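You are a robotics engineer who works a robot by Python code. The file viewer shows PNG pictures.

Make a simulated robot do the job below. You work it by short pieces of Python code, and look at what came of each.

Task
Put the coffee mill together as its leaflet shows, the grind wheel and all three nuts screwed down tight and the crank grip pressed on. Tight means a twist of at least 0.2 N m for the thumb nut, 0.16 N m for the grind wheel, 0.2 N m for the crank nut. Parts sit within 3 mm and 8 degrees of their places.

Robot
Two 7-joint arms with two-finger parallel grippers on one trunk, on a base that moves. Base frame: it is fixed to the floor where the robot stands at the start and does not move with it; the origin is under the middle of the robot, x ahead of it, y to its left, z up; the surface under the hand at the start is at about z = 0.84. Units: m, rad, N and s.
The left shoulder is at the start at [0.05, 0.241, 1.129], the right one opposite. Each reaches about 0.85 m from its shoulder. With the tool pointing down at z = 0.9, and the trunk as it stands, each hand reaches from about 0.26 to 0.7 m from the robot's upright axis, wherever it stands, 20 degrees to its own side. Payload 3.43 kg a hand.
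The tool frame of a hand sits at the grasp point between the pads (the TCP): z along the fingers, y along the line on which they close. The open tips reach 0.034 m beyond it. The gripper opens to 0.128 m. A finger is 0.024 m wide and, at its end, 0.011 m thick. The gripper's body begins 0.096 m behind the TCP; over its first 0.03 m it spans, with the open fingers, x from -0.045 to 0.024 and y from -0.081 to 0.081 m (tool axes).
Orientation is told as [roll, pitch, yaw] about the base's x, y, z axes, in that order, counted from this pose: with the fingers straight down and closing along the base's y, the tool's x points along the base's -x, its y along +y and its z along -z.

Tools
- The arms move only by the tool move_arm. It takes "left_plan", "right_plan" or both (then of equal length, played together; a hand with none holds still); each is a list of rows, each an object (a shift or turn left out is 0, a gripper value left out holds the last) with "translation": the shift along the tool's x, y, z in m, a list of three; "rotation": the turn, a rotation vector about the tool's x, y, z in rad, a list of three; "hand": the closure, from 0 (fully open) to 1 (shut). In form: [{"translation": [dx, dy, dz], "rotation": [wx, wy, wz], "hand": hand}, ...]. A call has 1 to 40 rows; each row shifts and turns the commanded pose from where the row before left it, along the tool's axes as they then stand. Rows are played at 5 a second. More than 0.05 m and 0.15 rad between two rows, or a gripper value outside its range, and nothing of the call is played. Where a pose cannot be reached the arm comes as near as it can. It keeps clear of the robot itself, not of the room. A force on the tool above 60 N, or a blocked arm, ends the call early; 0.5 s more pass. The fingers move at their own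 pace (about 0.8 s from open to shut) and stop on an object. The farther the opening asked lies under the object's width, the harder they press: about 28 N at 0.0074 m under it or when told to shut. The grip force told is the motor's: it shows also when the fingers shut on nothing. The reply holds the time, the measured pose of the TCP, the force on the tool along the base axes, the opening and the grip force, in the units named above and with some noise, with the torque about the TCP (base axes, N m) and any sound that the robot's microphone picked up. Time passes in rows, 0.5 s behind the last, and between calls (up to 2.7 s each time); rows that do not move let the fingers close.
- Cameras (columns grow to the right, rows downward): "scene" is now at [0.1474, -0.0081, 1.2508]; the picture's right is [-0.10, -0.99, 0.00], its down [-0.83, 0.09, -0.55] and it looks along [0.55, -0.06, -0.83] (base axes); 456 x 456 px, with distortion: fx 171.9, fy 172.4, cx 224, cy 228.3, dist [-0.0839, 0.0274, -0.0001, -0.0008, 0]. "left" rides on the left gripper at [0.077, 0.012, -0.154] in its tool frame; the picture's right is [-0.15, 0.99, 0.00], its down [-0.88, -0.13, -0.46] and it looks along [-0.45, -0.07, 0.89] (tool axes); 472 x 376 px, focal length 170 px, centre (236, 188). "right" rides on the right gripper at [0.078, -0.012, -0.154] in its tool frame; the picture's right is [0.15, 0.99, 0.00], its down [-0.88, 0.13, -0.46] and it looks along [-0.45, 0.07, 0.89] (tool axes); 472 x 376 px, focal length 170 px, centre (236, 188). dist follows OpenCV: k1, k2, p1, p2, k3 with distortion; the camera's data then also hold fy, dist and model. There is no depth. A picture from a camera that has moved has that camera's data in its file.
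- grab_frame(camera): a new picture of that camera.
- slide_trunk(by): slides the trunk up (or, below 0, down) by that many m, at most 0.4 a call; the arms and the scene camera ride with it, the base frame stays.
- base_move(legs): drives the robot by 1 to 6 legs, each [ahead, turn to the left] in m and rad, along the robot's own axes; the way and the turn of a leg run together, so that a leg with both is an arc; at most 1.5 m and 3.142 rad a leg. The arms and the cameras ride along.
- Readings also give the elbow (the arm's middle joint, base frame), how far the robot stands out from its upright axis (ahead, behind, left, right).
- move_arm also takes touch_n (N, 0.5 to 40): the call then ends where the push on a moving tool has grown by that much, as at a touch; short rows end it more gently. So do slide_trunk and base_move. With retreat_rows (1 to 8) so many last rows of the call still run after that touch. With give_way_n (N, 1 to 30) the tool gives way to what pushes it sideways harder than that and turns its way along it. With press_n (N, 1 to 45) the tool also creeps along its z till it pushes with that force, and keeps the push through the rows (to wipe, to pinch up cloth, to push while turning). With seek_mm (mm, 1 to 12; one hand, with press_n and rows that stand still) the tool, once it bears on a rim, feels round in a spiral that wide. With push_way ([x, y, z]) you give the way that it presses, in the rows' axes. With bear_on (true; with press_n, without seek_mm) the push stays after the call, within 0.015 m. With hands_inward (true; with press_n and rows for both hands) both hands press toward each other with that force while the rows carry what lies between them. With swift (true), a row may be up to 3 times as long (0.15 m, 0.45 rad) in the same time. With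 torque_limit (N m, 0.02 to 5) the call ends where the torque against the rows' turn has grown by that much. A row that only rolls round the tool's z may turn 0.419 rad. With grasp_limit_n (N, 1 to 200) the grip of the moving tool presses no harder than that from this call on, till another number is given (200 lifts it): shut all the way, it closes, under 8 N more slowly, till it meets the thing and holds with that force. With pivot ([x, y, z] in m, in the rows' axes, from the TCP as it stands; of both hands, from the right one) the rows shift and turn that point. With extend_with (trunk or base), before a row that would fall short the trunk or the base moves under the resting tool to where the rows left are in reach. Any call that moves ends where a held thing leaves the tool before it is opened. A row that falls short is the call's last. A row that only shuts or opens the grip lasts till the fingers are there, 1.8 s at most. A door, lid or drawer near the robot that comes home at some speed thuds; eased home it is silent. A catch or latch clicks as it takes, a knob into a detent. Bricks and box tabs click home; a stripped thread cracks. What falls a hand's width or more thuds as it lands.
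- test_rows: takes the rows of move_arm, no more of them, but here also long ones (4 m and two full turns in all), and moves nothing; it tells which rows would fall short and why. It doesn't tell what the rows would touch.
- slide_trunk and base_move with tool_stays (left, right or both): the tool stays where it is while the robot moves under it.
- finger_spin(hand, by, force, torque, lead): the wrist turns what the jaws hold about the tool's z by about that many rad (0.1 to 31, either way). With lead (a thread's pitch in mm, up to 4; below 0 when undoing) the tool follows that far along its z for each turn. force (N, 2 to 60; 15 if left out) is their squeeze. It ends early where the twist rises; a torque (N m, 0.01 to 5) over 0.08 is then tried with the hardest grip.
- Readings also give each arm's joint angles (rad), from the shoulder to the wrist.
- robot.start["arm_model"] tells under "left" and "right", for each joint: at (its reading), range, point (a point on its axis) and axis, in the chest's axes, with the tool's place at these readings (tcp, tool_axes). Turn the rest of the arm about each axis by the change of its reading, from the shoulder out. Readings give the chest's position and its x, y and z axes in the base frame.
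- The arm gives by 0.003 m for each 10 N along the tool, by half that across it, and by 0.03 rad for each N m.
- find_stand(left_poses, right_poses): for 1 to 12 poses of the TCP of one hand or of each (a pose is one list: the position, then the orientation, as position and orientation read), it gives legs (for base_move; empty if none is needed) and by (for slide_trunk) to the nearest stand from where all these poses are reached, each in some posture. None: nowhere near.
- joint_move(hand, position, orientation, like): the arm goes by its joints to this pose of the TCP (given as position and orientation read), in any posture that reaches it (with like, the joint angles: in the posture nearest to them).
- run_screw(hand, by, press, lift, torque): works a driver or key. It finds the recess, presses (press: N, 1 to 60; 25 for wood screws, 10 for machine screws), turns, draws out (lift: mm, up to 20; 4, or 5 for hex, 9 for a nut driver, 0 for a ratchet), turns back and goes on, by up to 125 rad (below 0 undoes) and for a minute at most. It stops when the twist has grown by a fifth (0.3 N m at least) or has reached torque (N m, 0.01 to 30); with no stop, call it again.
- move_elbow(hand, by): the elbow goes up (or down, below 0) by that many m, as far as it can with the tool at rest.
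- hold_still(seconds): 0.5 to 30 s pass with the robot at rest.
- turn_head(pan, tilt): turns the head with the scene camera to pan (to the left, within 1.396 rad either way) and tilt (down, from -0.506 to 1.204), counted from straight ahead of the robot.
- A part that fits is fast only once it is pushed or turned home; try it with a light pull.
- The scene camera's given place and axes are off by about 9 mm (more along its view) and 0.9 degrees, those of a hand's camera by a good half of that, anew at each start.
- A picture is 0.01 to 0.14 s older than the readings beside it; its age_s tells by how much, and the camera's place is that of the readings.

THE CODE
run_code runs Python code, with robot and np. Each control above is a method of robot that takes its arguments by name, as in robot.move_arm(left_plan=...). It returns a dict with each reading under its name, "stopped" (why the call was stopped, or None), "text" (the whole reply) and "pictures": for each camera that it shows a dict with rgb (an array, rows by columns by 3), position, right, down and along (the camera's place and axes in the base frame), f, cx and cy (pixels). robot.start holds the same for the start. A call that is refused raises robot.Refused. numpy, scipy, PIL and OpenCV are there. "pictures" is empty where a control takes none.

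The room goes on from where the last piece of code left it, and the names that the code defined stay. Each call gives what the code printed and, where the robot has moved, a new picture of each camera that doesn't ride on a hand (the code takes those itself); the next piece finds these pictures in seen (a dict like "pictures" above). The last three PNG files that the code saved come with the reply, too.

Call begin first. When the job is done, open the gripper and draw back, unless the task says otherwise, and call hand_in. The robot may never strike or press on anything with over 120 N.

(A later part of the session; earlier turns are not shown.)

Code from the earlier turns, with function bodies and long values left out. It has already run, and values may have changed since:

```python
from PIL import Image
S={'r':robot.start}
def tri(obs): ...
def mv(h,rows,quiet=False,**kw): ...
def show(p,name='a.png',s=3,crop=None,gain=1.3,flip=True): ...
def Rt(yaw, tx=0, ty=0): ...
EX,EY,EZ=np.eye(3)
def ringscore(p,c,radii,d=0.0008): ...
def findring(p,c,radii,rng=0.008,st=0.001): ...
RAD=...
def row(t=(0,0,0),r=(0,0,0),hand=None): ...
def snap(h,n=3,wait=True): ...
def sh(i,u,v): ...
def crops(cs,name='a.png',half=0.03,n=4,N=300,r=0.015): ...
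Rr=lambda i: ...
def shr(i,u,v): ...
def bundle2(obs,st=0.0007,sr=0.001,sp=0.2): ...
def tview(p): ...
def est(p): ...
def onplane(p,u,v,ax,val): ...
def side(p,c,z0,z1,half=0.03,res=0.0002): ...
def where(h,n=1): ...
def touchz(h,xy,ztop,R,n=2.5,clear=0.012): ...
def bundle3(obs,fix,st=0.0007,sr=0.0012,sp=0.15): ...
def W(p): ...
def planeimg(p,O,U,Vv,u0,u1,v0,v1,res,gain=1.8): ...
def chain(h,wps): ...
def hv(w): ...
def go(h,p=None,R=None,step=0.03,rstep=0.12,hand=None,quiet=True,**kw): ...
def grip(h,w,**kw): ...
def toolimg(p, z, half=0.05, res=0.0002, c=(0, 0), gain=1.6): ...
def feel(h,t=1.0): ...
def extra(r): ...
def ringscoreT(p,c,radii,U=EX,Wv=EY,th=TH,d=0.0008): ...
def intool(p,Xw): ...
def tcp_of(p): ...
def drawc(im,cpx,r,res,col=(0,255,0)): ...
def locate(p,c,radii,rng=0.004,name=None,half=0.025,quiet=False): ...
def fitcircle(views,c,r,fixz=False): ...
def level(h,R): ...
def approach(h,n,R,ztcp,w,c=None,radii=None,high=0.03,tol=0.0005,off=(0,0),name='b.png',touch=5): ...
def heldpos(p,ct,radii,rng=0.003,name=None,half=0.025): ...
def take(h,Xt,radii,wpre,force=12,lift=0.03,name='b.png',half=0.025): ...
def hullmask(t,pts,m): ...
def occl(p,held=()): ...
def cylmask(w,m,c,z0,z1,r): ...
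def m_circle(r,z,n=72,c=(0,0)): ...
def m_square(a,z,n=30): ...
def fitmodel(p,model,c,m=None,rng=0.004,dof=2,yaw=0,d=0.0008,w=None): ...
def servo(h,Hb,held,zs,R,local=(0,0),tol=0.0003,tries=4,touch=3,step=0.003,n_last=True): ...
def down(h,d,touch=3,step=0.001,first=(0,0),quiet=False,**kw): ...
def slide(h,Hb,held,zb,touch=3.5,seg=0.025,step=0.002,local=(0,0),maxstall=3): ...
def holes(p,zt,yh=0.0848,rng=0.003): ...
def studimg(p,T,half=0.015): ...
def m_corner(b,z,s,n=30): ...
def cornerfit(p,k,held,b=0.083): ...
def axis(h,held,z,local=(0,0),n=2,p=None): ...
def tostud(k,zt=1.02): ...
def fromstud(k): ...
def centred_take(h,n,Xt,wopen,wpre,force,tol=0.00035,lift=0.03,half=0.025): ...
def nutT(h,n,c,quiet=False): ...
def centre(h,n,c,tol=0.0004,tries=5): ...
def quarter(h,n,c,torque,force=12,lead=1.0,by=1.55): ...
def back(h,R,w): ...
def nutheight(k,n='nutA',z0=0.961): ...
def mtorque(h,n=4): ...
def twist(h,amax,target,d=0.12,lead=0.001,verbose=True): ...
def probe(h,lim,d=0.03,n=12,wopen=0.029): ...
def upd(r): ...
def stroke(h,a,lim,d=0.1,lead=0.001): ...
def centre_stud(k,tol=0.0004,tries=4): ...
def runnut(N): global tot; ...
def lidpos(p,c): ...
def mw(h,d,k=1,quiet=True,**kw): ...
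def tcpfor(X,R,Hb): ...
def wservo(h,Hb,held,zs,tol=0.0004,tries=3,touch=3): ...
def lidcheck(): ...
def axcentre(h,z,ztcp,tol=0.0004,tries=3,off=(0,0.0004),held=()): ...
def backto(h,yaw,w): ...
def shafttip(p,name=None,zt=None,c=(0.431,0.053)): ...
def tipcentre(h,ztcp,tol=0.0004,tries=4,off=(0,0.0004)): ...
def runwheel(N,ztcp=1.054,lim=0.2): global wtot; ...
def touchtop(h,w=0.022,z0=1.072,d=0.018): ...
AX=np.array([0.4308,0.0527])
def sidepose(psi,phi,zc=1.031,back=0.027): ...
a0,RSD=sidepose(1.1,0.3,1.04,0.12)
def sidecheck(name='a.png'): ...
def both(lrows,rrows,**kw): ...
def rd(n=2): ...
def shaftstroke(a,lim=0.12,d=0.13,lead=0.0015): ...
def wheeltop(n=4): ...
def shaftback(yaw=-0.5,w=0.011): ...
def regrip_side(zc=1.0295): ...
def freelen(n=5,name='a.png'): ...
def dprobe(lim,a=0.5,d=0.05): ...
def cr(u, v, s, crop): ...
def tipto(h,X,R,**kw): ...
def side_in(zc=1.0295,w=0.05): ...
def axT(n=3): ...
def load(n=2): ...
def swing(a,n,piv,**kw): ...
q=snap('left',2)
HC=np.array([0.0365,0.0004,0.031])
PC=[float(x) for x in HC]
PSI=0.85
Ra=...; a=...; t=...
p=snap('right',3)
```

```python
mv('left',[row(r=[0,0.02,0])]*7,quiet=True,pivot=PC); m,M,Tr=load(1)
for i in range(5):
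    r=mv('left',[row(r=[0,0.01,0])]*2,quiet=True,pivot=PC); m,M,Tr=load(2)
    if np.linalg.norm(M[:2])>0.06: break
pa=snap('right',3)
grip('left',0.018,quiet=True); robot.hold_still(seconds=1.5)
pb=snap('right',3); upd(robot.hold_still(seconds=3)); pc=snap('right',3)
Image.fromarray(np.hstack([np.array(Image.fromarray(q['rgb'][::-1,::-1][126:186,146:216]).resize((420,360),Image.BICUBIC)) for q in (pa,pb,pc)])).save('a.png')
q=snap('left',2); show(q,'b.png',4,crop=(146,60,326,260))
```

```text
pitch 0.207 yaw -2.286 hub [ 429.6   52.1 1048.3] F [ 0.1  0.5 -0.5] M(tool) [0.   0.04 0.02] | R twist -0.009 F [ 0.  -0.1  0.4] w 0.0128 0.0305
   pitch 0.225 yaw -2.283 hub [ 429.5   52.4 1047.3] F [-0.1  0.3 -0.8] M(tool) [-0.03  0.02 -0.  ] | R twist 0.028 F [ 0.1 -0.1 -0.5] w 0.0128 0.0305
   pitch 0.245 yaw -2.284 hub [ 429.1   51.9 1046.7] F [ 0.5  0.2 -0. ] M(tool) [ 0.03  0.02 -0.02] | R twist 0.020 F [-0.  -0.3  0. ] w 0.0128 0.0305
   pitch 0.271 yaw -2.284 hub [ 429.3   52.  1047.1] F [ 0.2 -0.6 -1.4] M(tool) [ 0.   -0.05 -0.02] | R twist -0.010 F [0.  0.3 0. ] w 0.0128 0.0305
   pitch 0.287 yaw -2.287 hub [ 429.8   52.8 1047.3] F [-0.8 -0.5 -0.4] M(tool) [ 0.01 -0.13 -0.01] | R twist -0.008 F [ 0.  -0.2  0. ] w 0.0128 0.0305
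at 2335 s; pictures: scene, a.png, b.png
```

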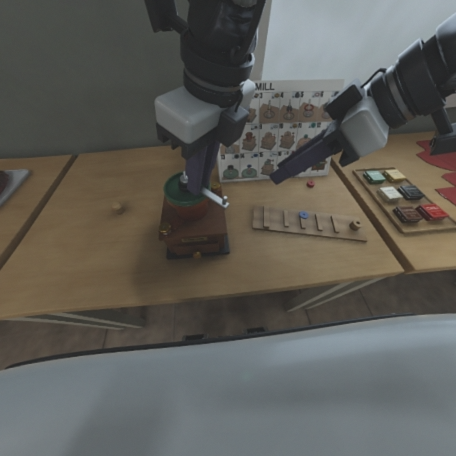

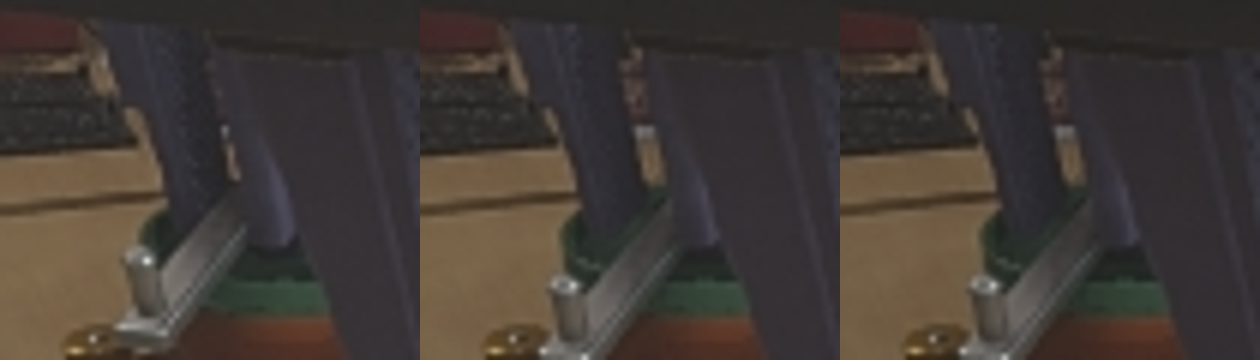

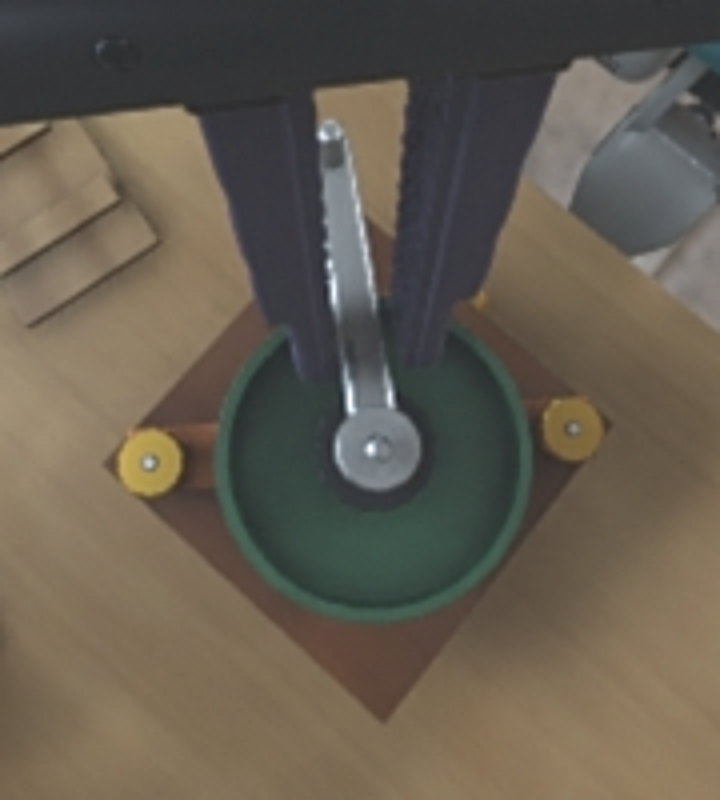

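```python
grip('left',0.03,quiet=True); mw('left',[0,0,0.06],5)
go('left',[0.43,0.10,1.14],Rt(PSI+np.pi))
go('right',[0.43,-0.11,1.06],Rt(1.1,0,-0.7),hand=0.0)
p=snap('right',4); show(p,'a.png',4,crop=(166,90,366,250))
DC=-np.array([np.cos(PSI),np.sin(PSI),0])
Image.fromarray(planeimg(W(p),np.r_[AX,0],DC,EZ,-0.03,0.115,1.0,1.07,0.00015,1.4)).save('b.png'); print(W(p)['position'])
q=snap('left',3); show(q,'c.png',4,crop=(146,90,326,290))
```

```text
!! ['right hand out of reach, approached as far as the arm can: row 2 (row 2: joint 7 at its end (1 is at the shoulder); short by 0.009 m and 0.052 rad)']
right t 2339.6 p [0.4257, -0.1176, 1.0621] o [0.014, -0.681, 1.055] F [-0.7, 0.8, -0.1] T [0.0, 0.0, -0.05] w 0.1278 g 0.0 stop None
   > right hand out of reach, approached as far as the arm can: row 2 (row 2: joint 7 at its end (1 is at the shoulder); short by 0.009 m and 0.052 rad)
   > right joints allow a turn about the tool's z of: [5.934, 0.0]
[ 0.3552 -0.2629  1.1339]
at 2341 s; pictures: scene, a.png, b.png, c.png
```

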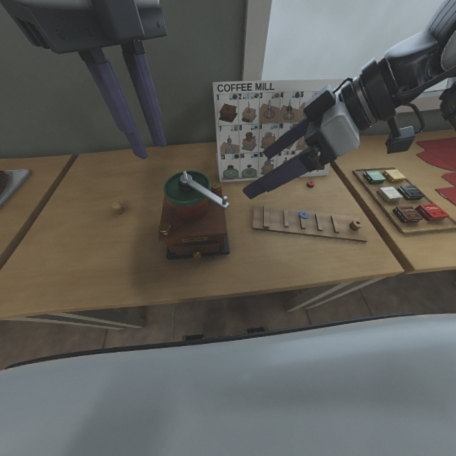

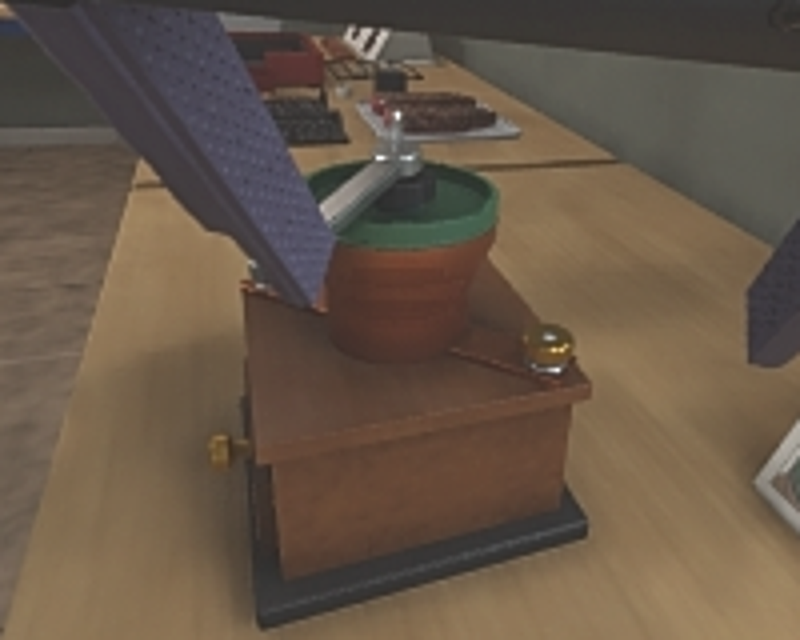

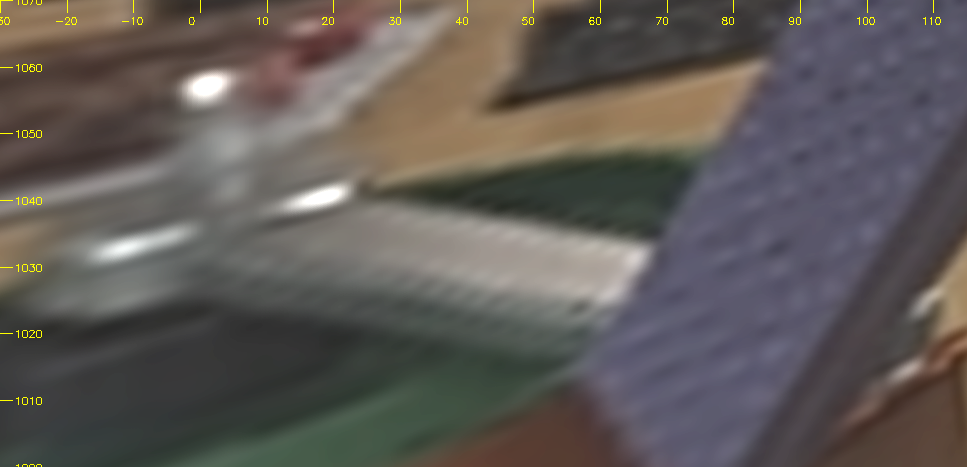

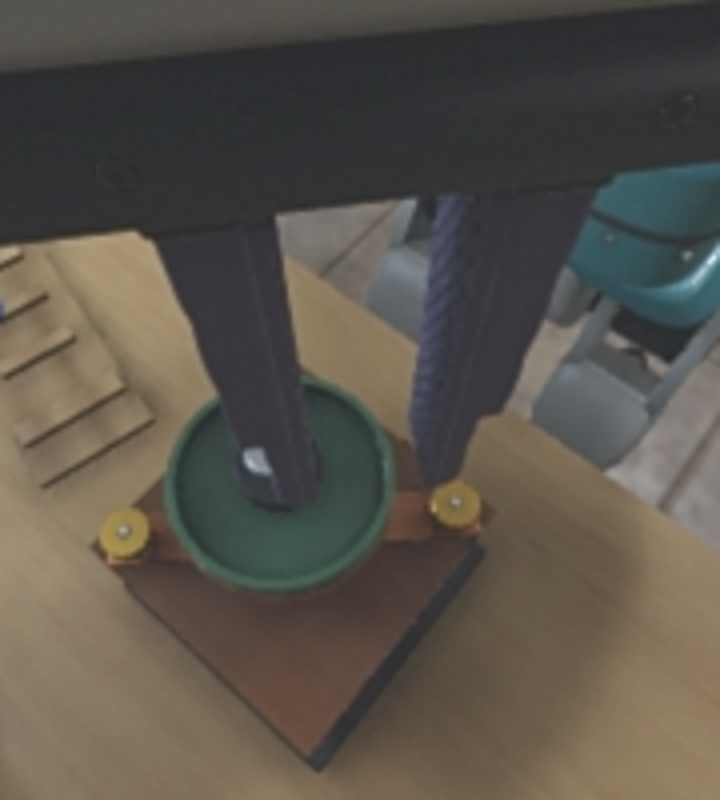

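```python
RP=Rt(PSI,0,-0.6)
grip('left',0.06,quiet=True)
go('left',[AX[0],AX[1],1.115],Rt(PSI+np.pi),step=0.015)
go('right',[0.40,-0.10,1.085],RP,hand=hv(0.03))
tipto('right',np.r_[AX,1.065]+DC*0.098,RP,step=0.012)
p=snap('right',4); q=snap('left',4)
cR=(176,100,296,220); cL=(176,140,296,280)
show(p,'a.png',6,crop=cR); show(q,'b.png',6,crop=cL)
print(S['r']['right_joint angles'])
```

```text
[1.566, 0.555, -0.908, 2.292, -1.599, 1.686, -2.297]
at 2348 s; pictures: scene, a.png, b.png
```

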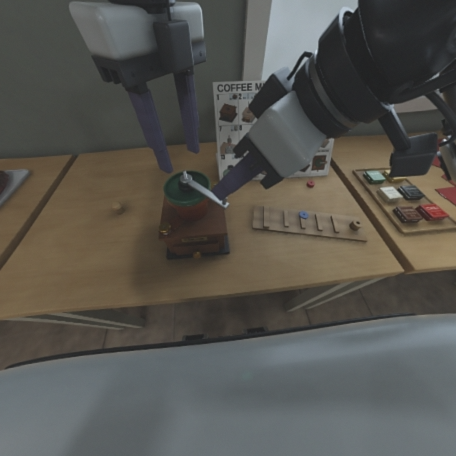

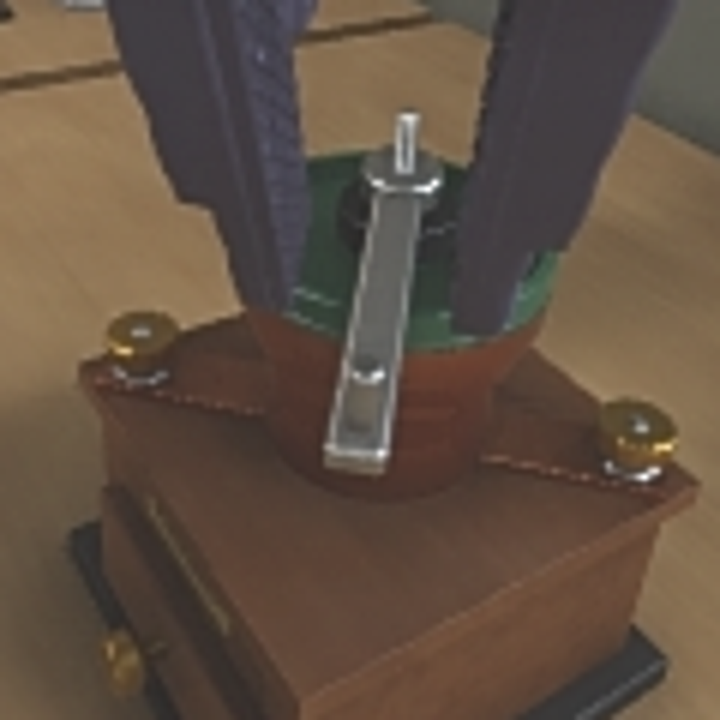

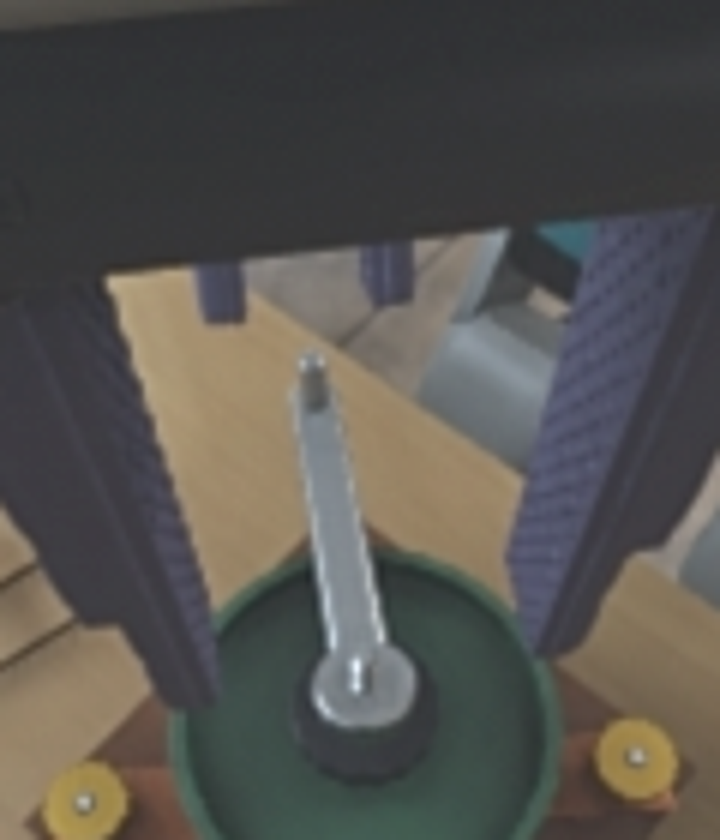

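```python
def rel(X): return np.round(np.array([(X[:2]-AX)@DC[:2],(X[:2]-AX)@np.cross(EZ,DC)[:2],X[2]])*1000,1)
Xp,e=tri([(W(p),*cr(368,368,6,cR)),(W(q),*cr(311,362,6,cL))]); print('pin top',rel(Xp),e)
Xh,e=tri([(W(p),*cr(404,170,6,cR)),(W(q),*cr(364,688,6,cL))]); print('hub top',rel(Xh),e)
lat=np.cross(EZ,DC); lp=rel(Xp)[1]/1000; zp=Xp[2]; rp=rel(Xp)[0]/1000
tipto('right',np.r_[AX,zp+0.004]+DC*(rp-0.006)+lat*lp,RP,step=0.006,touch_n=3,hand=hv(0.022))
r=tipto('right',np.r_[AX,zp-0.008]+DC*(rp-0.008)+lat*lp,RP,step=0.002,touch_n=2.5)
p=snap('right',3); q=snap('left',3); t,Ra=tcp_of(p); print('tip',rel(t+0.034*Ra[:,2]),'corner',rel(t+0.034*Ra[:,2]+0.012*Ra[:,0]))
show(p,'a.png',6,crop=cR); show(q,'b.png',6,crop=cL)
```

```text
pin top [  98.2    1.  1040. ] [0.2, 0.2]
hub top [   1.7    0.7 1039.3] [0.3, 0.3]
tip [  90.2    0.3 1032.5] corner [ 100.1    0.2 1025.7]
at 2352 s; pictures: scene, a.png, b.png
```

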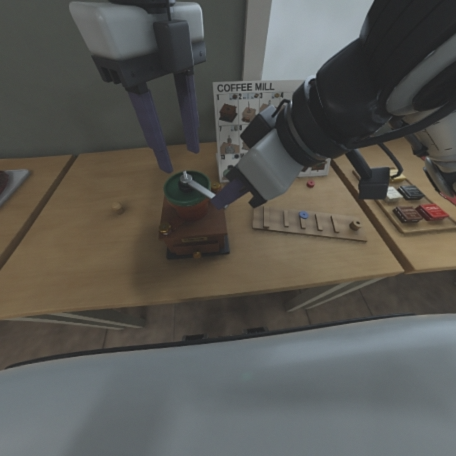

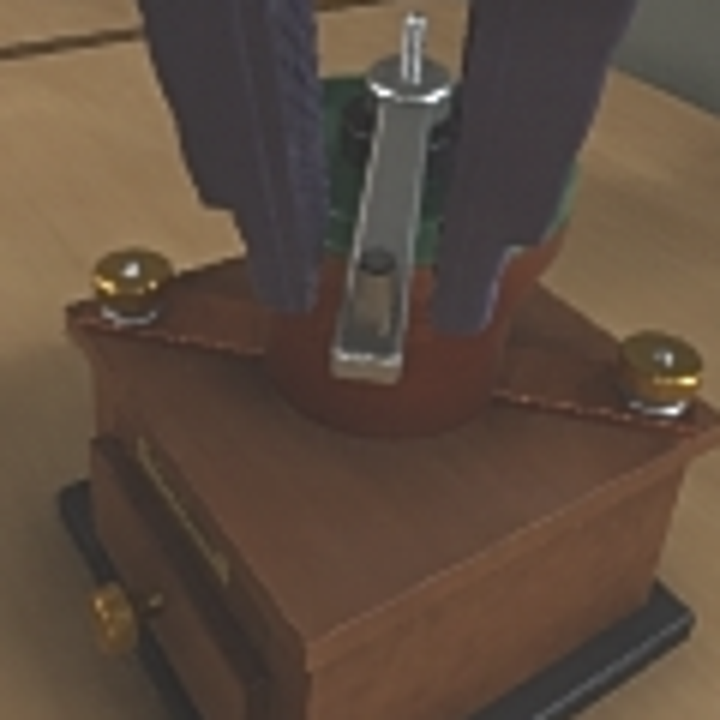

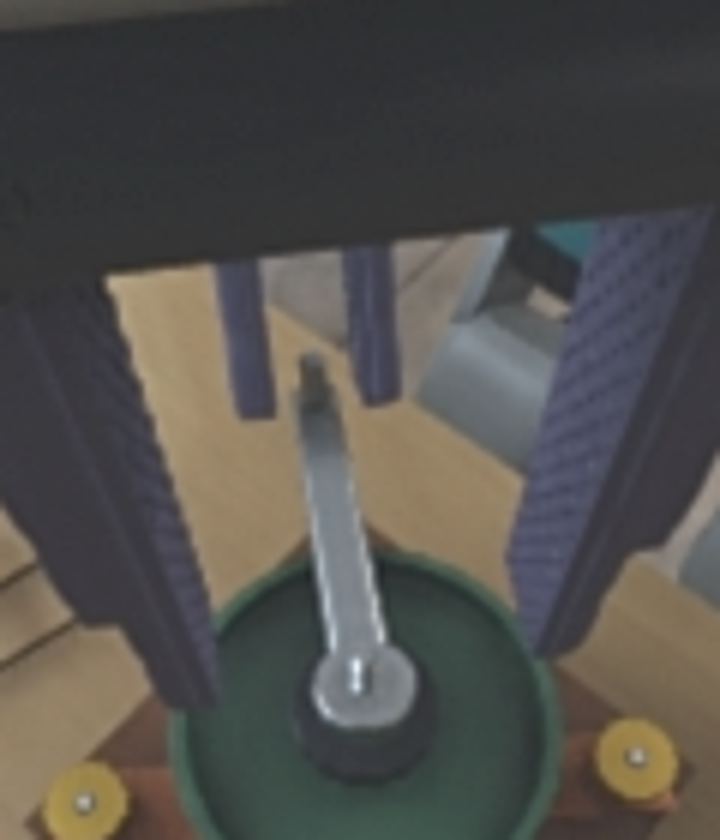

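```python
mw('right',-DC*0.0015+lat*0.0005,1)
grip('right',0.0105,quiet=True)
r=mw('right',[0,0,-0.007],10,touch_n=2,quiet=False)
t,Ra=where('right'); print('corner',rel(t+0.034*Ra[:,2]+0.012*Ra[:,0]))
r=grip('right',0.0,grasp_limit_n=200)
p=snap('right',3); q=snap('left',3)
show(p,'a.png',6,crop=cR); show(q,'b.png',6,crop=cL)
t,Ra=where('right'); HR=Ra.T@(np.r_[AX,1.0343]-t); print(HR*1000, rd(2)[6:])
```

```text
right t 2355.3 p [0.3591, -0.0286, 1.0558] o [0.004, -0.6, 0.842] F [-0.3, -0.4, 1.0] T [-0.01, -0.03, 0.0] w 0.0102 g 0.1 stop stopped in row 9 (right hand): the force on the tool changed by as much as was asked; the commanded pose now lies on the row's line, as far along as the tool got
   > right joints allow a turn about the tool's z of: [5.236, -0.698]
   > stopped in row 9 (right hand): the force on the tool changed by as much as was asked; the commanded pose now lies on the row's line, as far along as the tool got
corner [  98.7   -0.4 1021.2]
right t 2355.9 p [0.359, -0.0286, 1.0559] o [0.004, -0.6, 0.842] F [-0.3, -0.1, 0.9] T [0.0, -0.01, -0.02] w 0.0066 g 27.7 stop None
   > right joints allow a turn about the tool's z of: [5.236, -0.698]
[-76.925    0.2487  78.8884] [ 0.19   0.175  0.66  -0.03   0.015 -0.02 ]
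at 2358 s; pictures: scene, a.png, b.png
```

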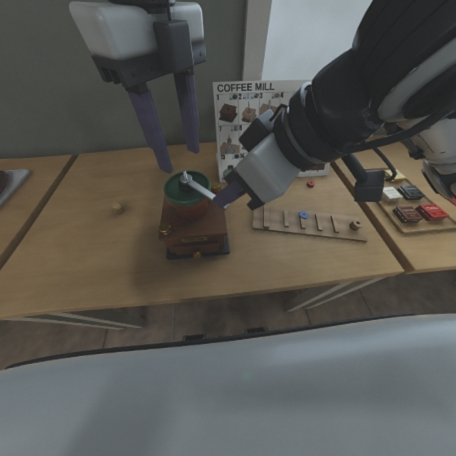

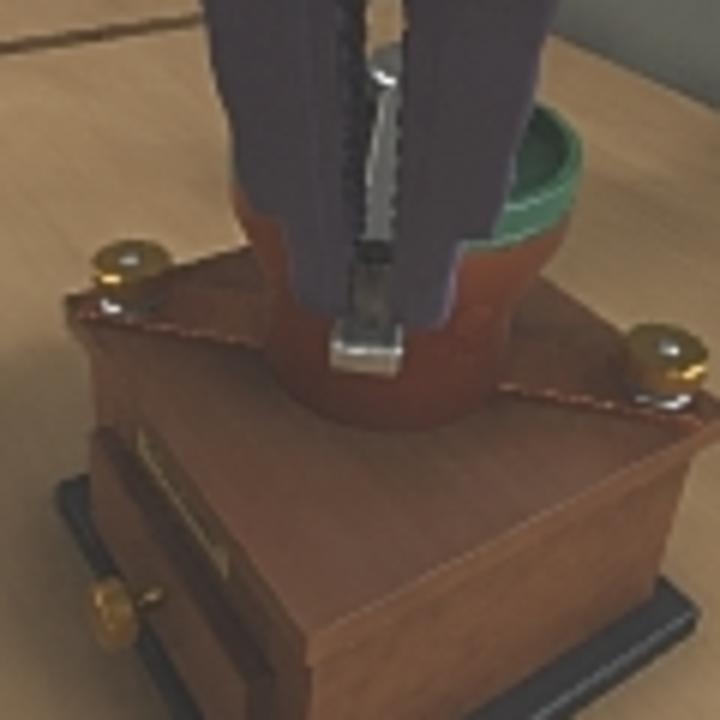

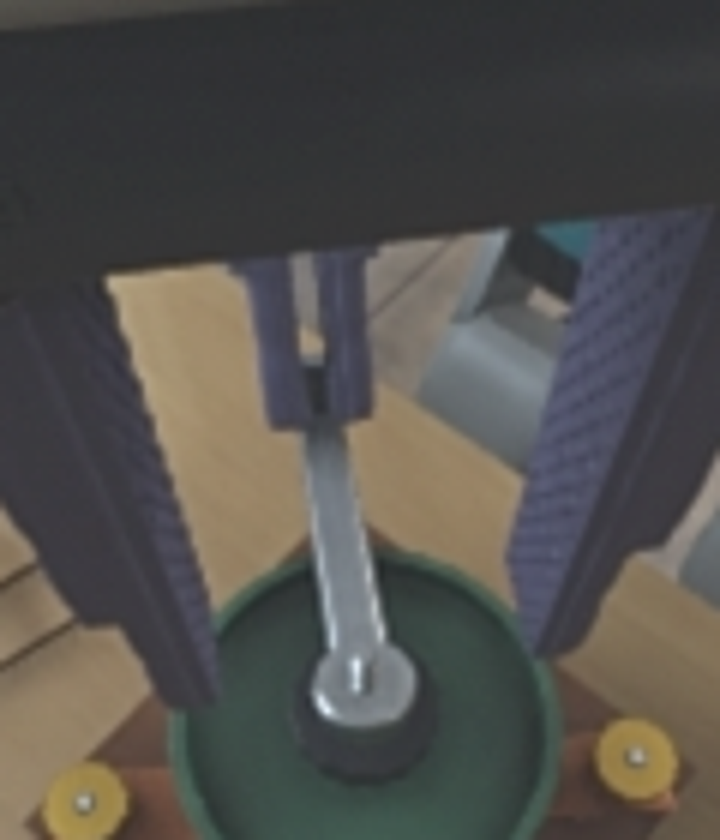

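```python
PR=[float(x) for x in HR]
def hubz(n=3,name=None):
    q=snap('left',n); w=W(q); best=max((findring(w,np.r_[AX+DC[:2]*0.001,z],[0.0117],rng=0.0)[1] if False else ringscore(w,np.r_[AX+DC[:2]*0.001,z],[0.0117]),z) for z in np.arange(1.034,1.06,0.0005))
    if name: show(q,name,6,crop=cL)
    return best[1]
def rload(n=2):
    m=rd(n); t,Ra=where('right'); hub=t+Ra@HR; M=m[9:12]+np.cross(t-hub,m[6:9])
    print('   R pitch %.3f'%S['r']['right_orientation'][1],'hub(nominal)',rel(hub),'F rad,tan,z',np.round([m[6:9]@DC,m[6:9]@lat,m[8]],1),'cant %.2f'%(M@lat),'twist %.2f'%M[2],'| L Tz %.2f'%m[5],'F',np.round(m[:3],1),'w',S['r']['left_width'],S['r']['right_width']); return m,M
print('hub top',hubz())
mv('right',[row(r=[0,0.014,0])]*5,quiet=True,pivot=PR); rload(1)
mw('right',[0,0,0.013],13,touch_n=4); rload(1)
print('hub top',hubz(name='b.png'))
p=snap('right',3); show(p,'a.png',6,crop=cR)
```

```text
hub top 1.0449999999999988
   R pitch -0.532 hub(nominal) [  -1.     0.1 1034.9] F rad,tan,z [0.4 0.  0.1] cant -0.02 twist -0.01 | L Tz 0.01 F [0.1 0.  0.3] w 0.0597 0.0066
   R pitch -0.531 hub(nominal) [  -0.7    1.3 1048.3] F rad,tan,z [-0.1 -0.2 -0.4] cant 0.01 twist -0.02 | L Tz -0.03 F [ 0.1 -0.  -0. ] w 0.0597 0.0066
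hub top 1.0594999999999972
at 2365 s; pictures: scene, b.png, a.png
```

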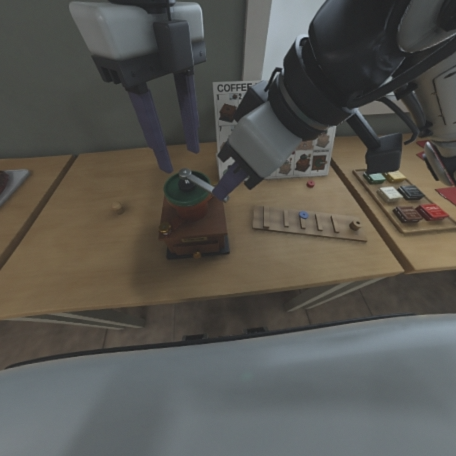

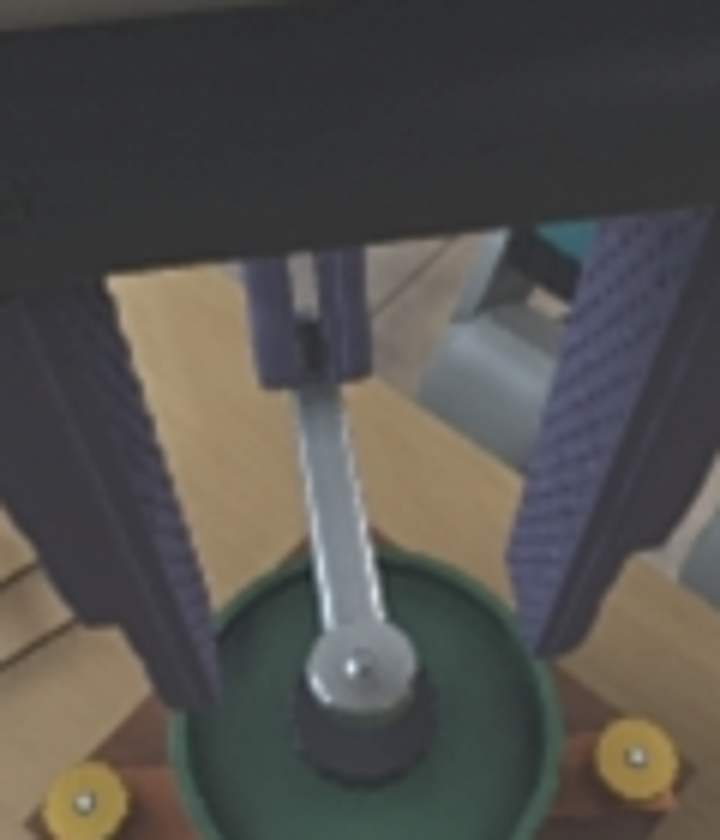

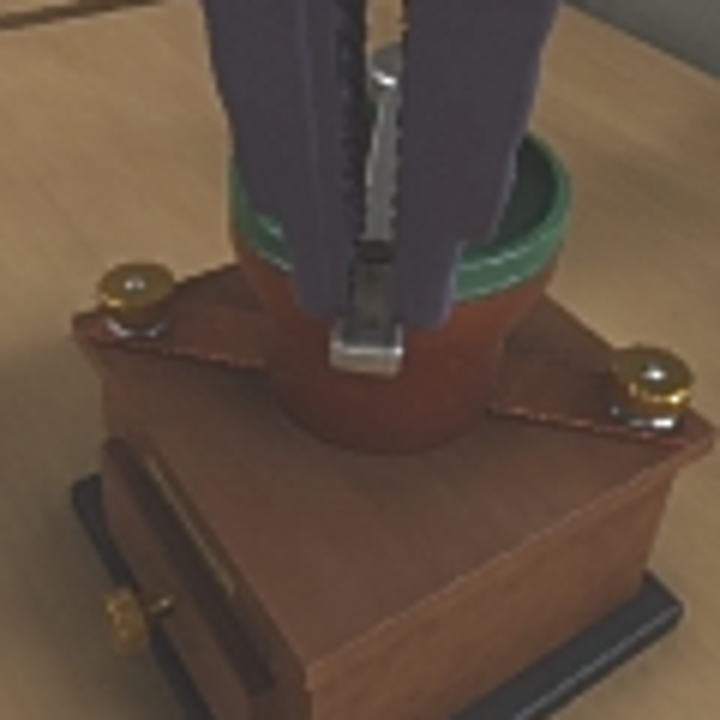

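```python
mv('right',[row(r=[0,-0.014,0])]*5,quiet=True,pivot=PR); rload(1)
for i in range(8):
    mv('right',[row(r=[0,-0.008,0])]*2,quiet=True,pivot=PR); m,M=rload(2)
    if m[8]>4.5 or abs(m[6:9]@DC)>6: break
print('hub top',hubz(name='b.png'))
p=snap('right',3); show(p,'a.png',6,crop=cR)
```

```text
R pitch -0.597 hub(nominal) [  -1.6    1.3 1048. ] F rad,tan,z [-0.4 -0.2 -0.2] cant -0.03 twist 0.01 | L Tz 0.02 F [-0.2  0.2  0.1] w 0.0597 0.0066
   R pitch -0.616 hub(nominal) [  -0.2    0.4 1048.5] F rad,tan,z [-0.5 -0.3  0.6] cant -0.14 twist 0.03 | L Tz 0.01 F [-0.3 -0.   0. ] w 0.0597 0.0066
   R pitch -0.629 hub(nominal) [  -0.3    1.1 1048.5] F rad,tan,z [-1.  -0.3  0.5] cant -0.15 twist 0.00 | L Tz 0.03 F [-0.1  0.   0. ] w 0.0597 0.0066
   R pitch -0.646 hub(nominal) [   0.2    1.3 1048.2] F rad,tan,z [-0.7  0.1  1.2] cant -0.22 twist 0.01 | L Tz -0.03 F [ 0.  -0.1 -0. ] w 0.0597 0.0066
   R pitch -0.665 hub(nominal) [  -0.4    1.7 1049.4] F rad,tan,z [ 0.1 -0.3  1.8] cant -0.30 twist -0.01 | L Tz -0.01 F [-0.2  0.  -0.2] w 0.0597 0.0066
   R pitch -0.676 hub(nominal) [  -1.     0.9 1048.3] F rad,tan,z [2.5 0.1 2.1] cant -0.38 twist 0.03 | L Tz 0.02 F [-0.1 -0.  -0.4] w 0.0597 0.0066
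   R pitch -0.693 hub(nominal) [  -0.3    0.8 1048.9] F rad,tan,z [1.8 0.5 2.7] cant -0.44 twist 0.02 | L Tz 0.01 F [0.  0.1 0.2] w 0.0597 0.0066
   R pitch -0.708 hub(nominal) [   0.7    0.1 1049.1] F rad,tan,z [2.3 0.2 3.9] cant -0.58 twist -0.02 | L Tz -0.01 F [ 0.1 -0.  -0.1] w 0.0597 0.0066
   R pitch -0.721 hub(nominal) [   0.1    0.3 1050.1] F rad,tan,z [ 2.3 -0.1  4.3] cant -0.63 twist -0.01 | L Tz 0.02 F [-0.1  0.2  0.2] w 0.0597 0.0066
hub top 1.0579999999999974
at 2381 s; pictures: scene, b.png, a.png
```

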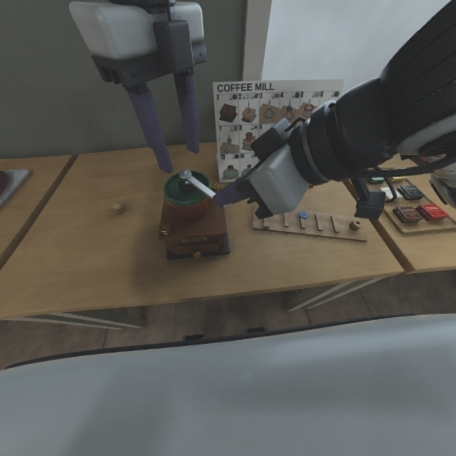

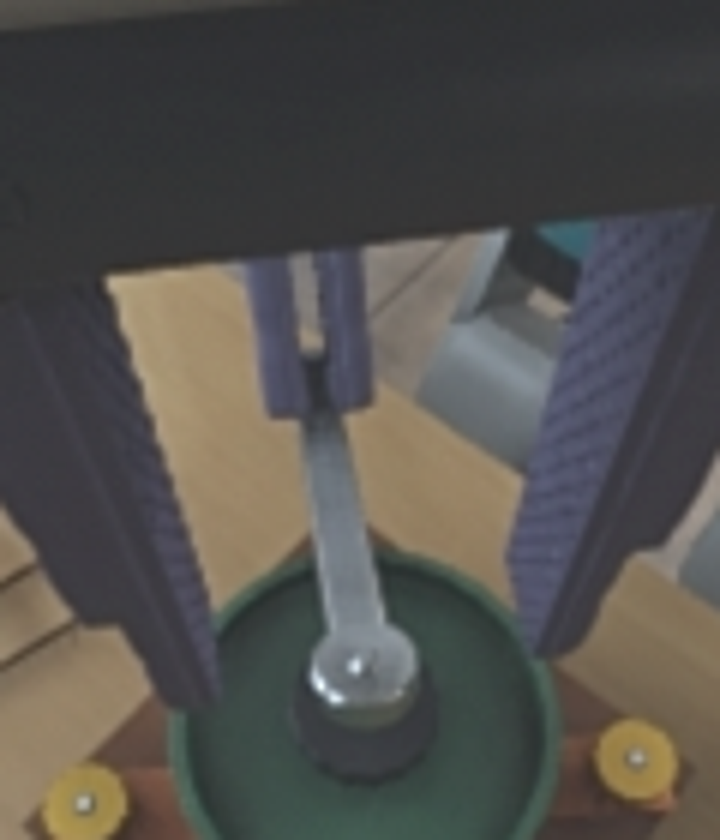

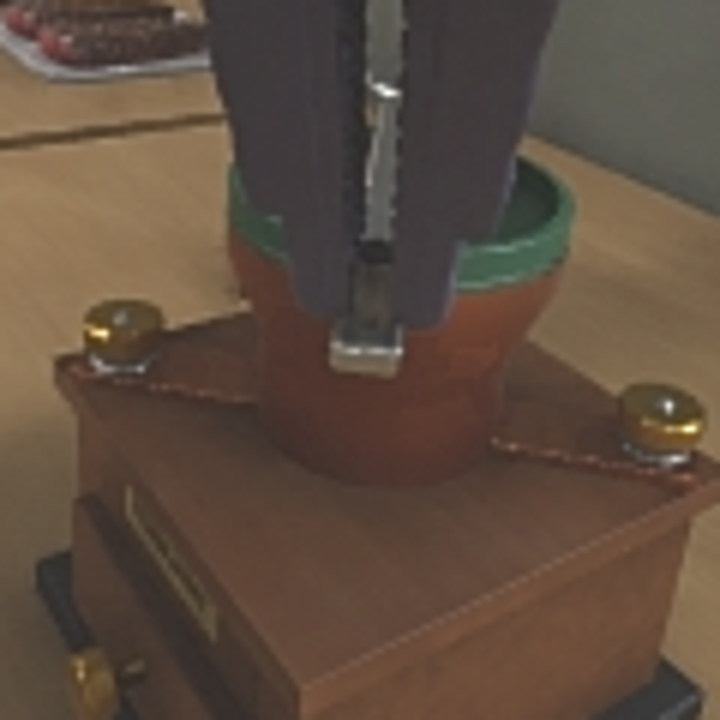

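```python
Y0=PSI+np.pi
go('left',[AX[0],AX[1],1.10],Rt(Y0+0.39),hand=hv(0.046),step=0.01)
r=go('left',[AX[0],AX[1],1.0525],Rt(Y0+0.39),step=0.004,touch_n=3)
q=snap('left',3); print(tcp_of(q)[0],shafttip(q)); show(q,'b.png',6,crop=(176,130,296,270))
p=snap('right',3); show(p,'a.png',3,crop=(136,60,336,260))
rload(1)
```

```text
[0.4307 0.053  1.0527] (array([0.4305, 0.0513, 1.0585]), array([-0.0016,  0.0003, -0.0058]), np.float64(0.0066))
   R pitch -0.722 hub(nominal) [   0.     0.  1049.4] F rad,tan,z [ 2.5 -0.3  3.1] cant -0.52 twist -0.03 | L Tz -0.01 F [ 0.2 -0.1  0.2] w 0.046 0.0066
at 2387 s; pictures: scene, b.png, a.png
```

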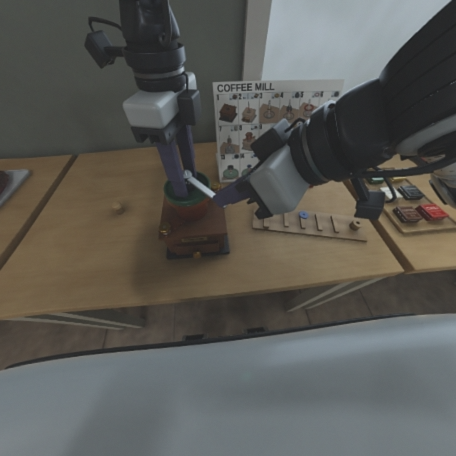

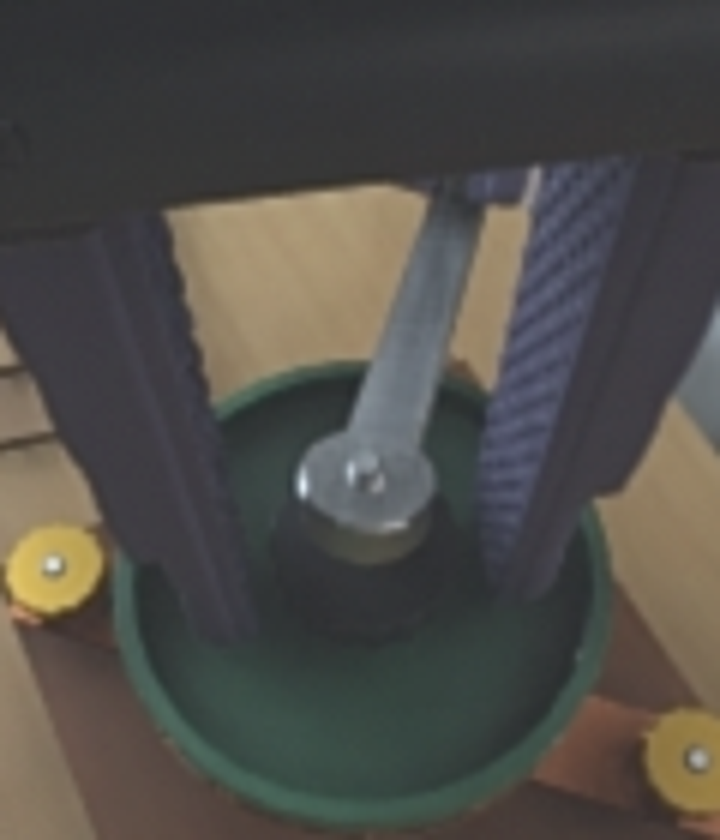

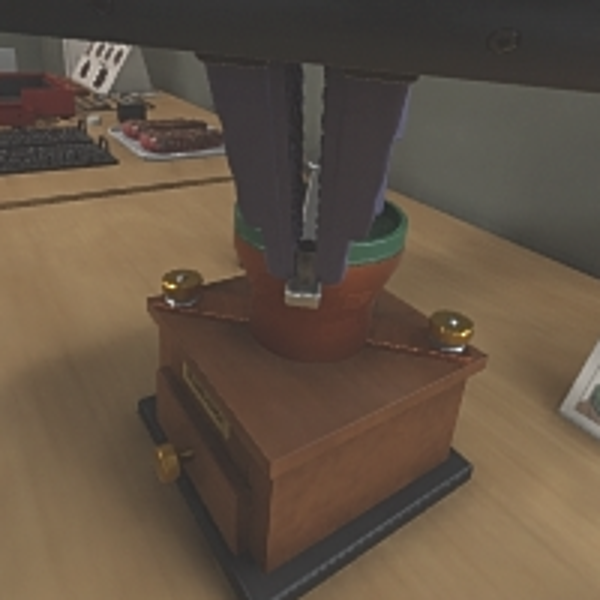

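```python
def cant(target,nmax=12):
    for i in range(nmax):
        m=rd(1); t,Ra=where('right'); M=m[9:12]+np.cross(t-np.r_[AX,1.047],m[6:9]); c=-(M@lat)
        if c>target or m[8]>24: break
        fr=m[6:9]@DC; d=DC*np.clip((fr-1.0)*0.00012,-0.0004,0.0006)+np.array([0,0,-0.0005])
        k=2 if target-c>0.15 else 1
        mv('right',[row(Ra.T@d/2,[0,-0.006,0])]*k,quiet=True,pivot=PR)
    return rload(2)
m,M=cant(1.05)
q=snap('left',3); show(q,'b.png',6,crop=(176,130,296,270))
p=snap('right',3); show(p,'a.png',6,crop=cR)
```

```text
R pitch -0.780 hub(nominal) [   1.4    0.5 1050.7] F rad,tan,z [ 4.  -0.5  8.3] cant -1.05 twist -0.03 | L Tz 0.01 F [ 0.1 -0.3  0.2] w 0.046 0.0066
at 2395 s; pictures: scene, b.png, a.png
```

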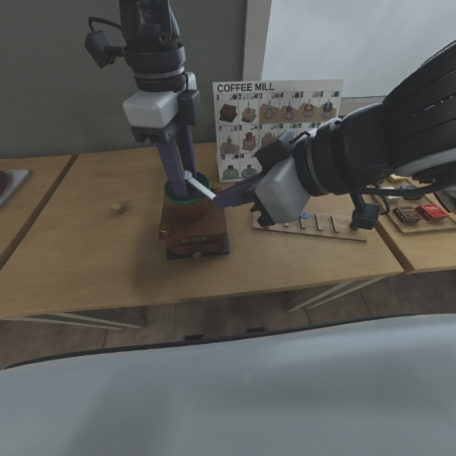

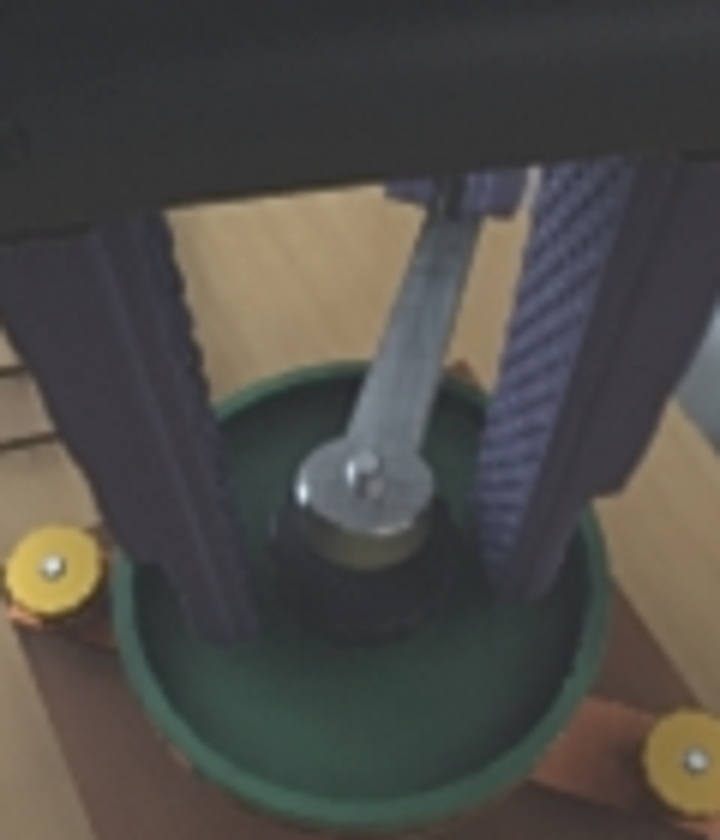

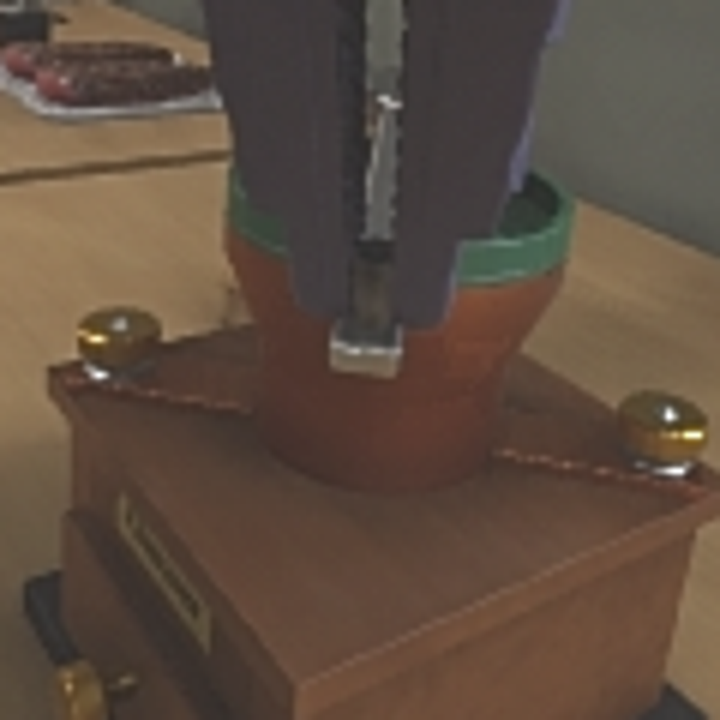

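```python
def wturn(lim,amax=0.785,d=0.04):
    y0=S['r']['left_orientation'][2]; room=(y0-(Y0-0.40))%(2*np.pi)
    if room>1.2: room=0
    a=min(amax,room); n=int(round(a/d))
    if n<1: print('no room'); return None,0
    r=upd(robot.move_arm(left_plan=[row(r=[0,0,a/n])]*n,torque_limit=lim))
    tu=(y0-r['left_orientation'][2]+np.pi)%(2*np.pi)-np.pi
    print('limit',lim,'turned %.3f of %.2f'%(tu,a),'STOP' if r['stopped'] else 'free','Tz',r['left_torque'][2],'w',r['left_width'],'FR',np.round([np.array(r['right_contact_force'])@v for v in (DC,lat,EZ)],1))
    return r,tu
grip('left',0.041,quiet=True); r=grip('left',0.0,grasp_limit_n=200); rload(1)
r,tu=wturn(0.10); rload(2)
q=snap('left',3); show(q,'b.png',6,crop=(176,130,296,270))
```

```text
left t 2396.5 p [0.4301, 0.0531, 1.0535] o [-0.001, 0.002, -1.902] F [0.5, 0.7, 0.1] T [0.04, 0.02, 0.03] w 0.0365 g 28.1 stop None
   > left joints allow a turn about the tool's z of: [5.585, -1.047]
   R pitch -0.777 hub(nominal) [   1.3    0.3 1049.9] F rad,tan,z [ 3.8 -0.7  7.4] cant -0.94 twist -0.07 | L Tz 0.00 F [0.5 0.1 0.3] w 0.0365 0.0066
limit 0.1 turned 0.666 of 0.79 STOP Tz 0.04 w 0.0363 FR [ 0.8 -0.1  3.5]
   R pitch -0.778 hub(nominal) [   1.5    0.  1049.7] F rad,tan,z [1.  0.1 3.4] cant -0.51 twist -0.03 | L Tz 0.01 F [ 1.1 -0.5  0. ] w 0.0363 0.0066
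at 2405 s; pictures: scene, b.png
```

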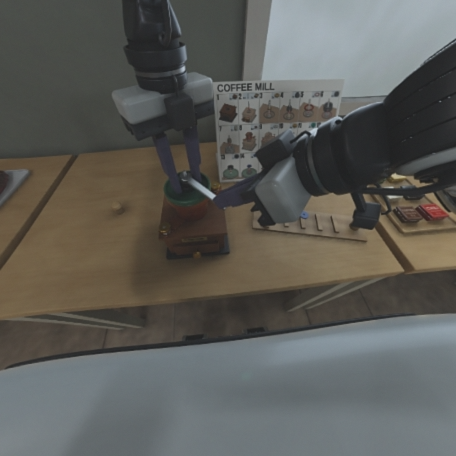

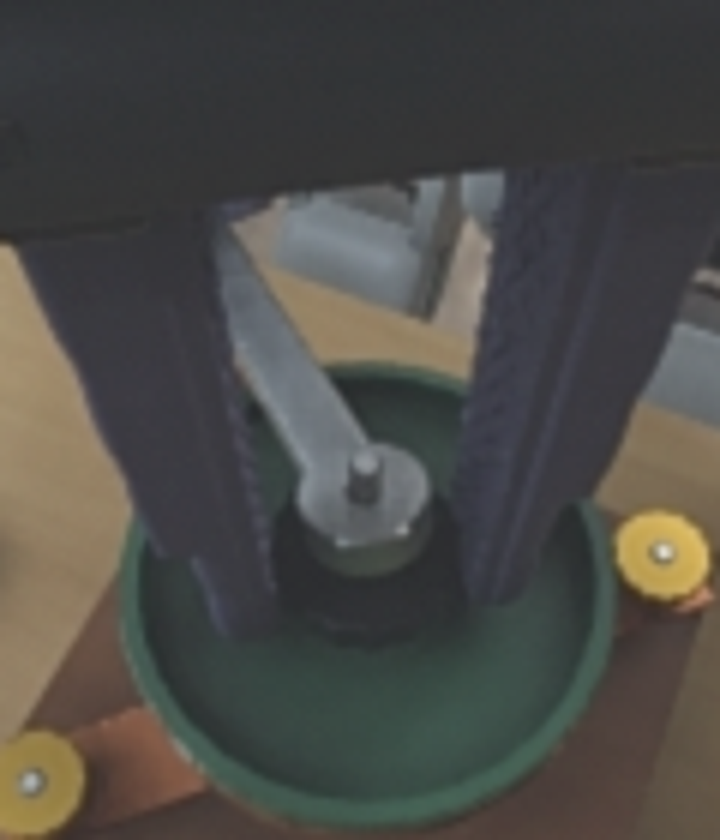

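```python
def wback(a=0.785):
    grip('left',0.042,quiet=True); mv('left',[row(r=[0,0,-a/3])]*3,quiet=True); r=grip('left',0.0,quiet=True); print('   regrip w',r['left_width'],'yaw',r['left_orientation'][2])
def shot(tag):
    q=snap('left',3); im=np.clip(side(W(q),np.r_[AX,0],0.99,1.09,0.03,0.00015),0,255); return im
wback(0.70); rload(1); i0=shot(0)
r,tu=wturn(0.10,0.3); rload(1); i1=shot(1)
Image.fromarray(np.hstack([i0,i1])).save('a.png')
```

```text
regrip w 0.0358 yaw -1.867
   R pitch -0.779 hub(nominal) [   1.5   -0.4 1049.4] F rad,tan,z [ 1.3 -0.6  3.5] cant -0.43 twist -0.01 | L Tz 0.02 F [-0.8  0.3  0.2] w 0.0358 0.0066
limit 0.1 turned 0.299 of 0.30 free Tz 0.01 w 0.0354 FR [ 0.2 -1.1  3.5]
   R pitch -0.778 hub(nominal) [   1.3   -0.6 1049.9] F rad,tan,z [ 1.  -0.8  3. ] cant -0.39 twist -0.05 | L Tz 0.02 F [-0.4 -1.4 -0.4] w 0.0354 0.0065
at 2412 s; pictures: scene, a.png
```

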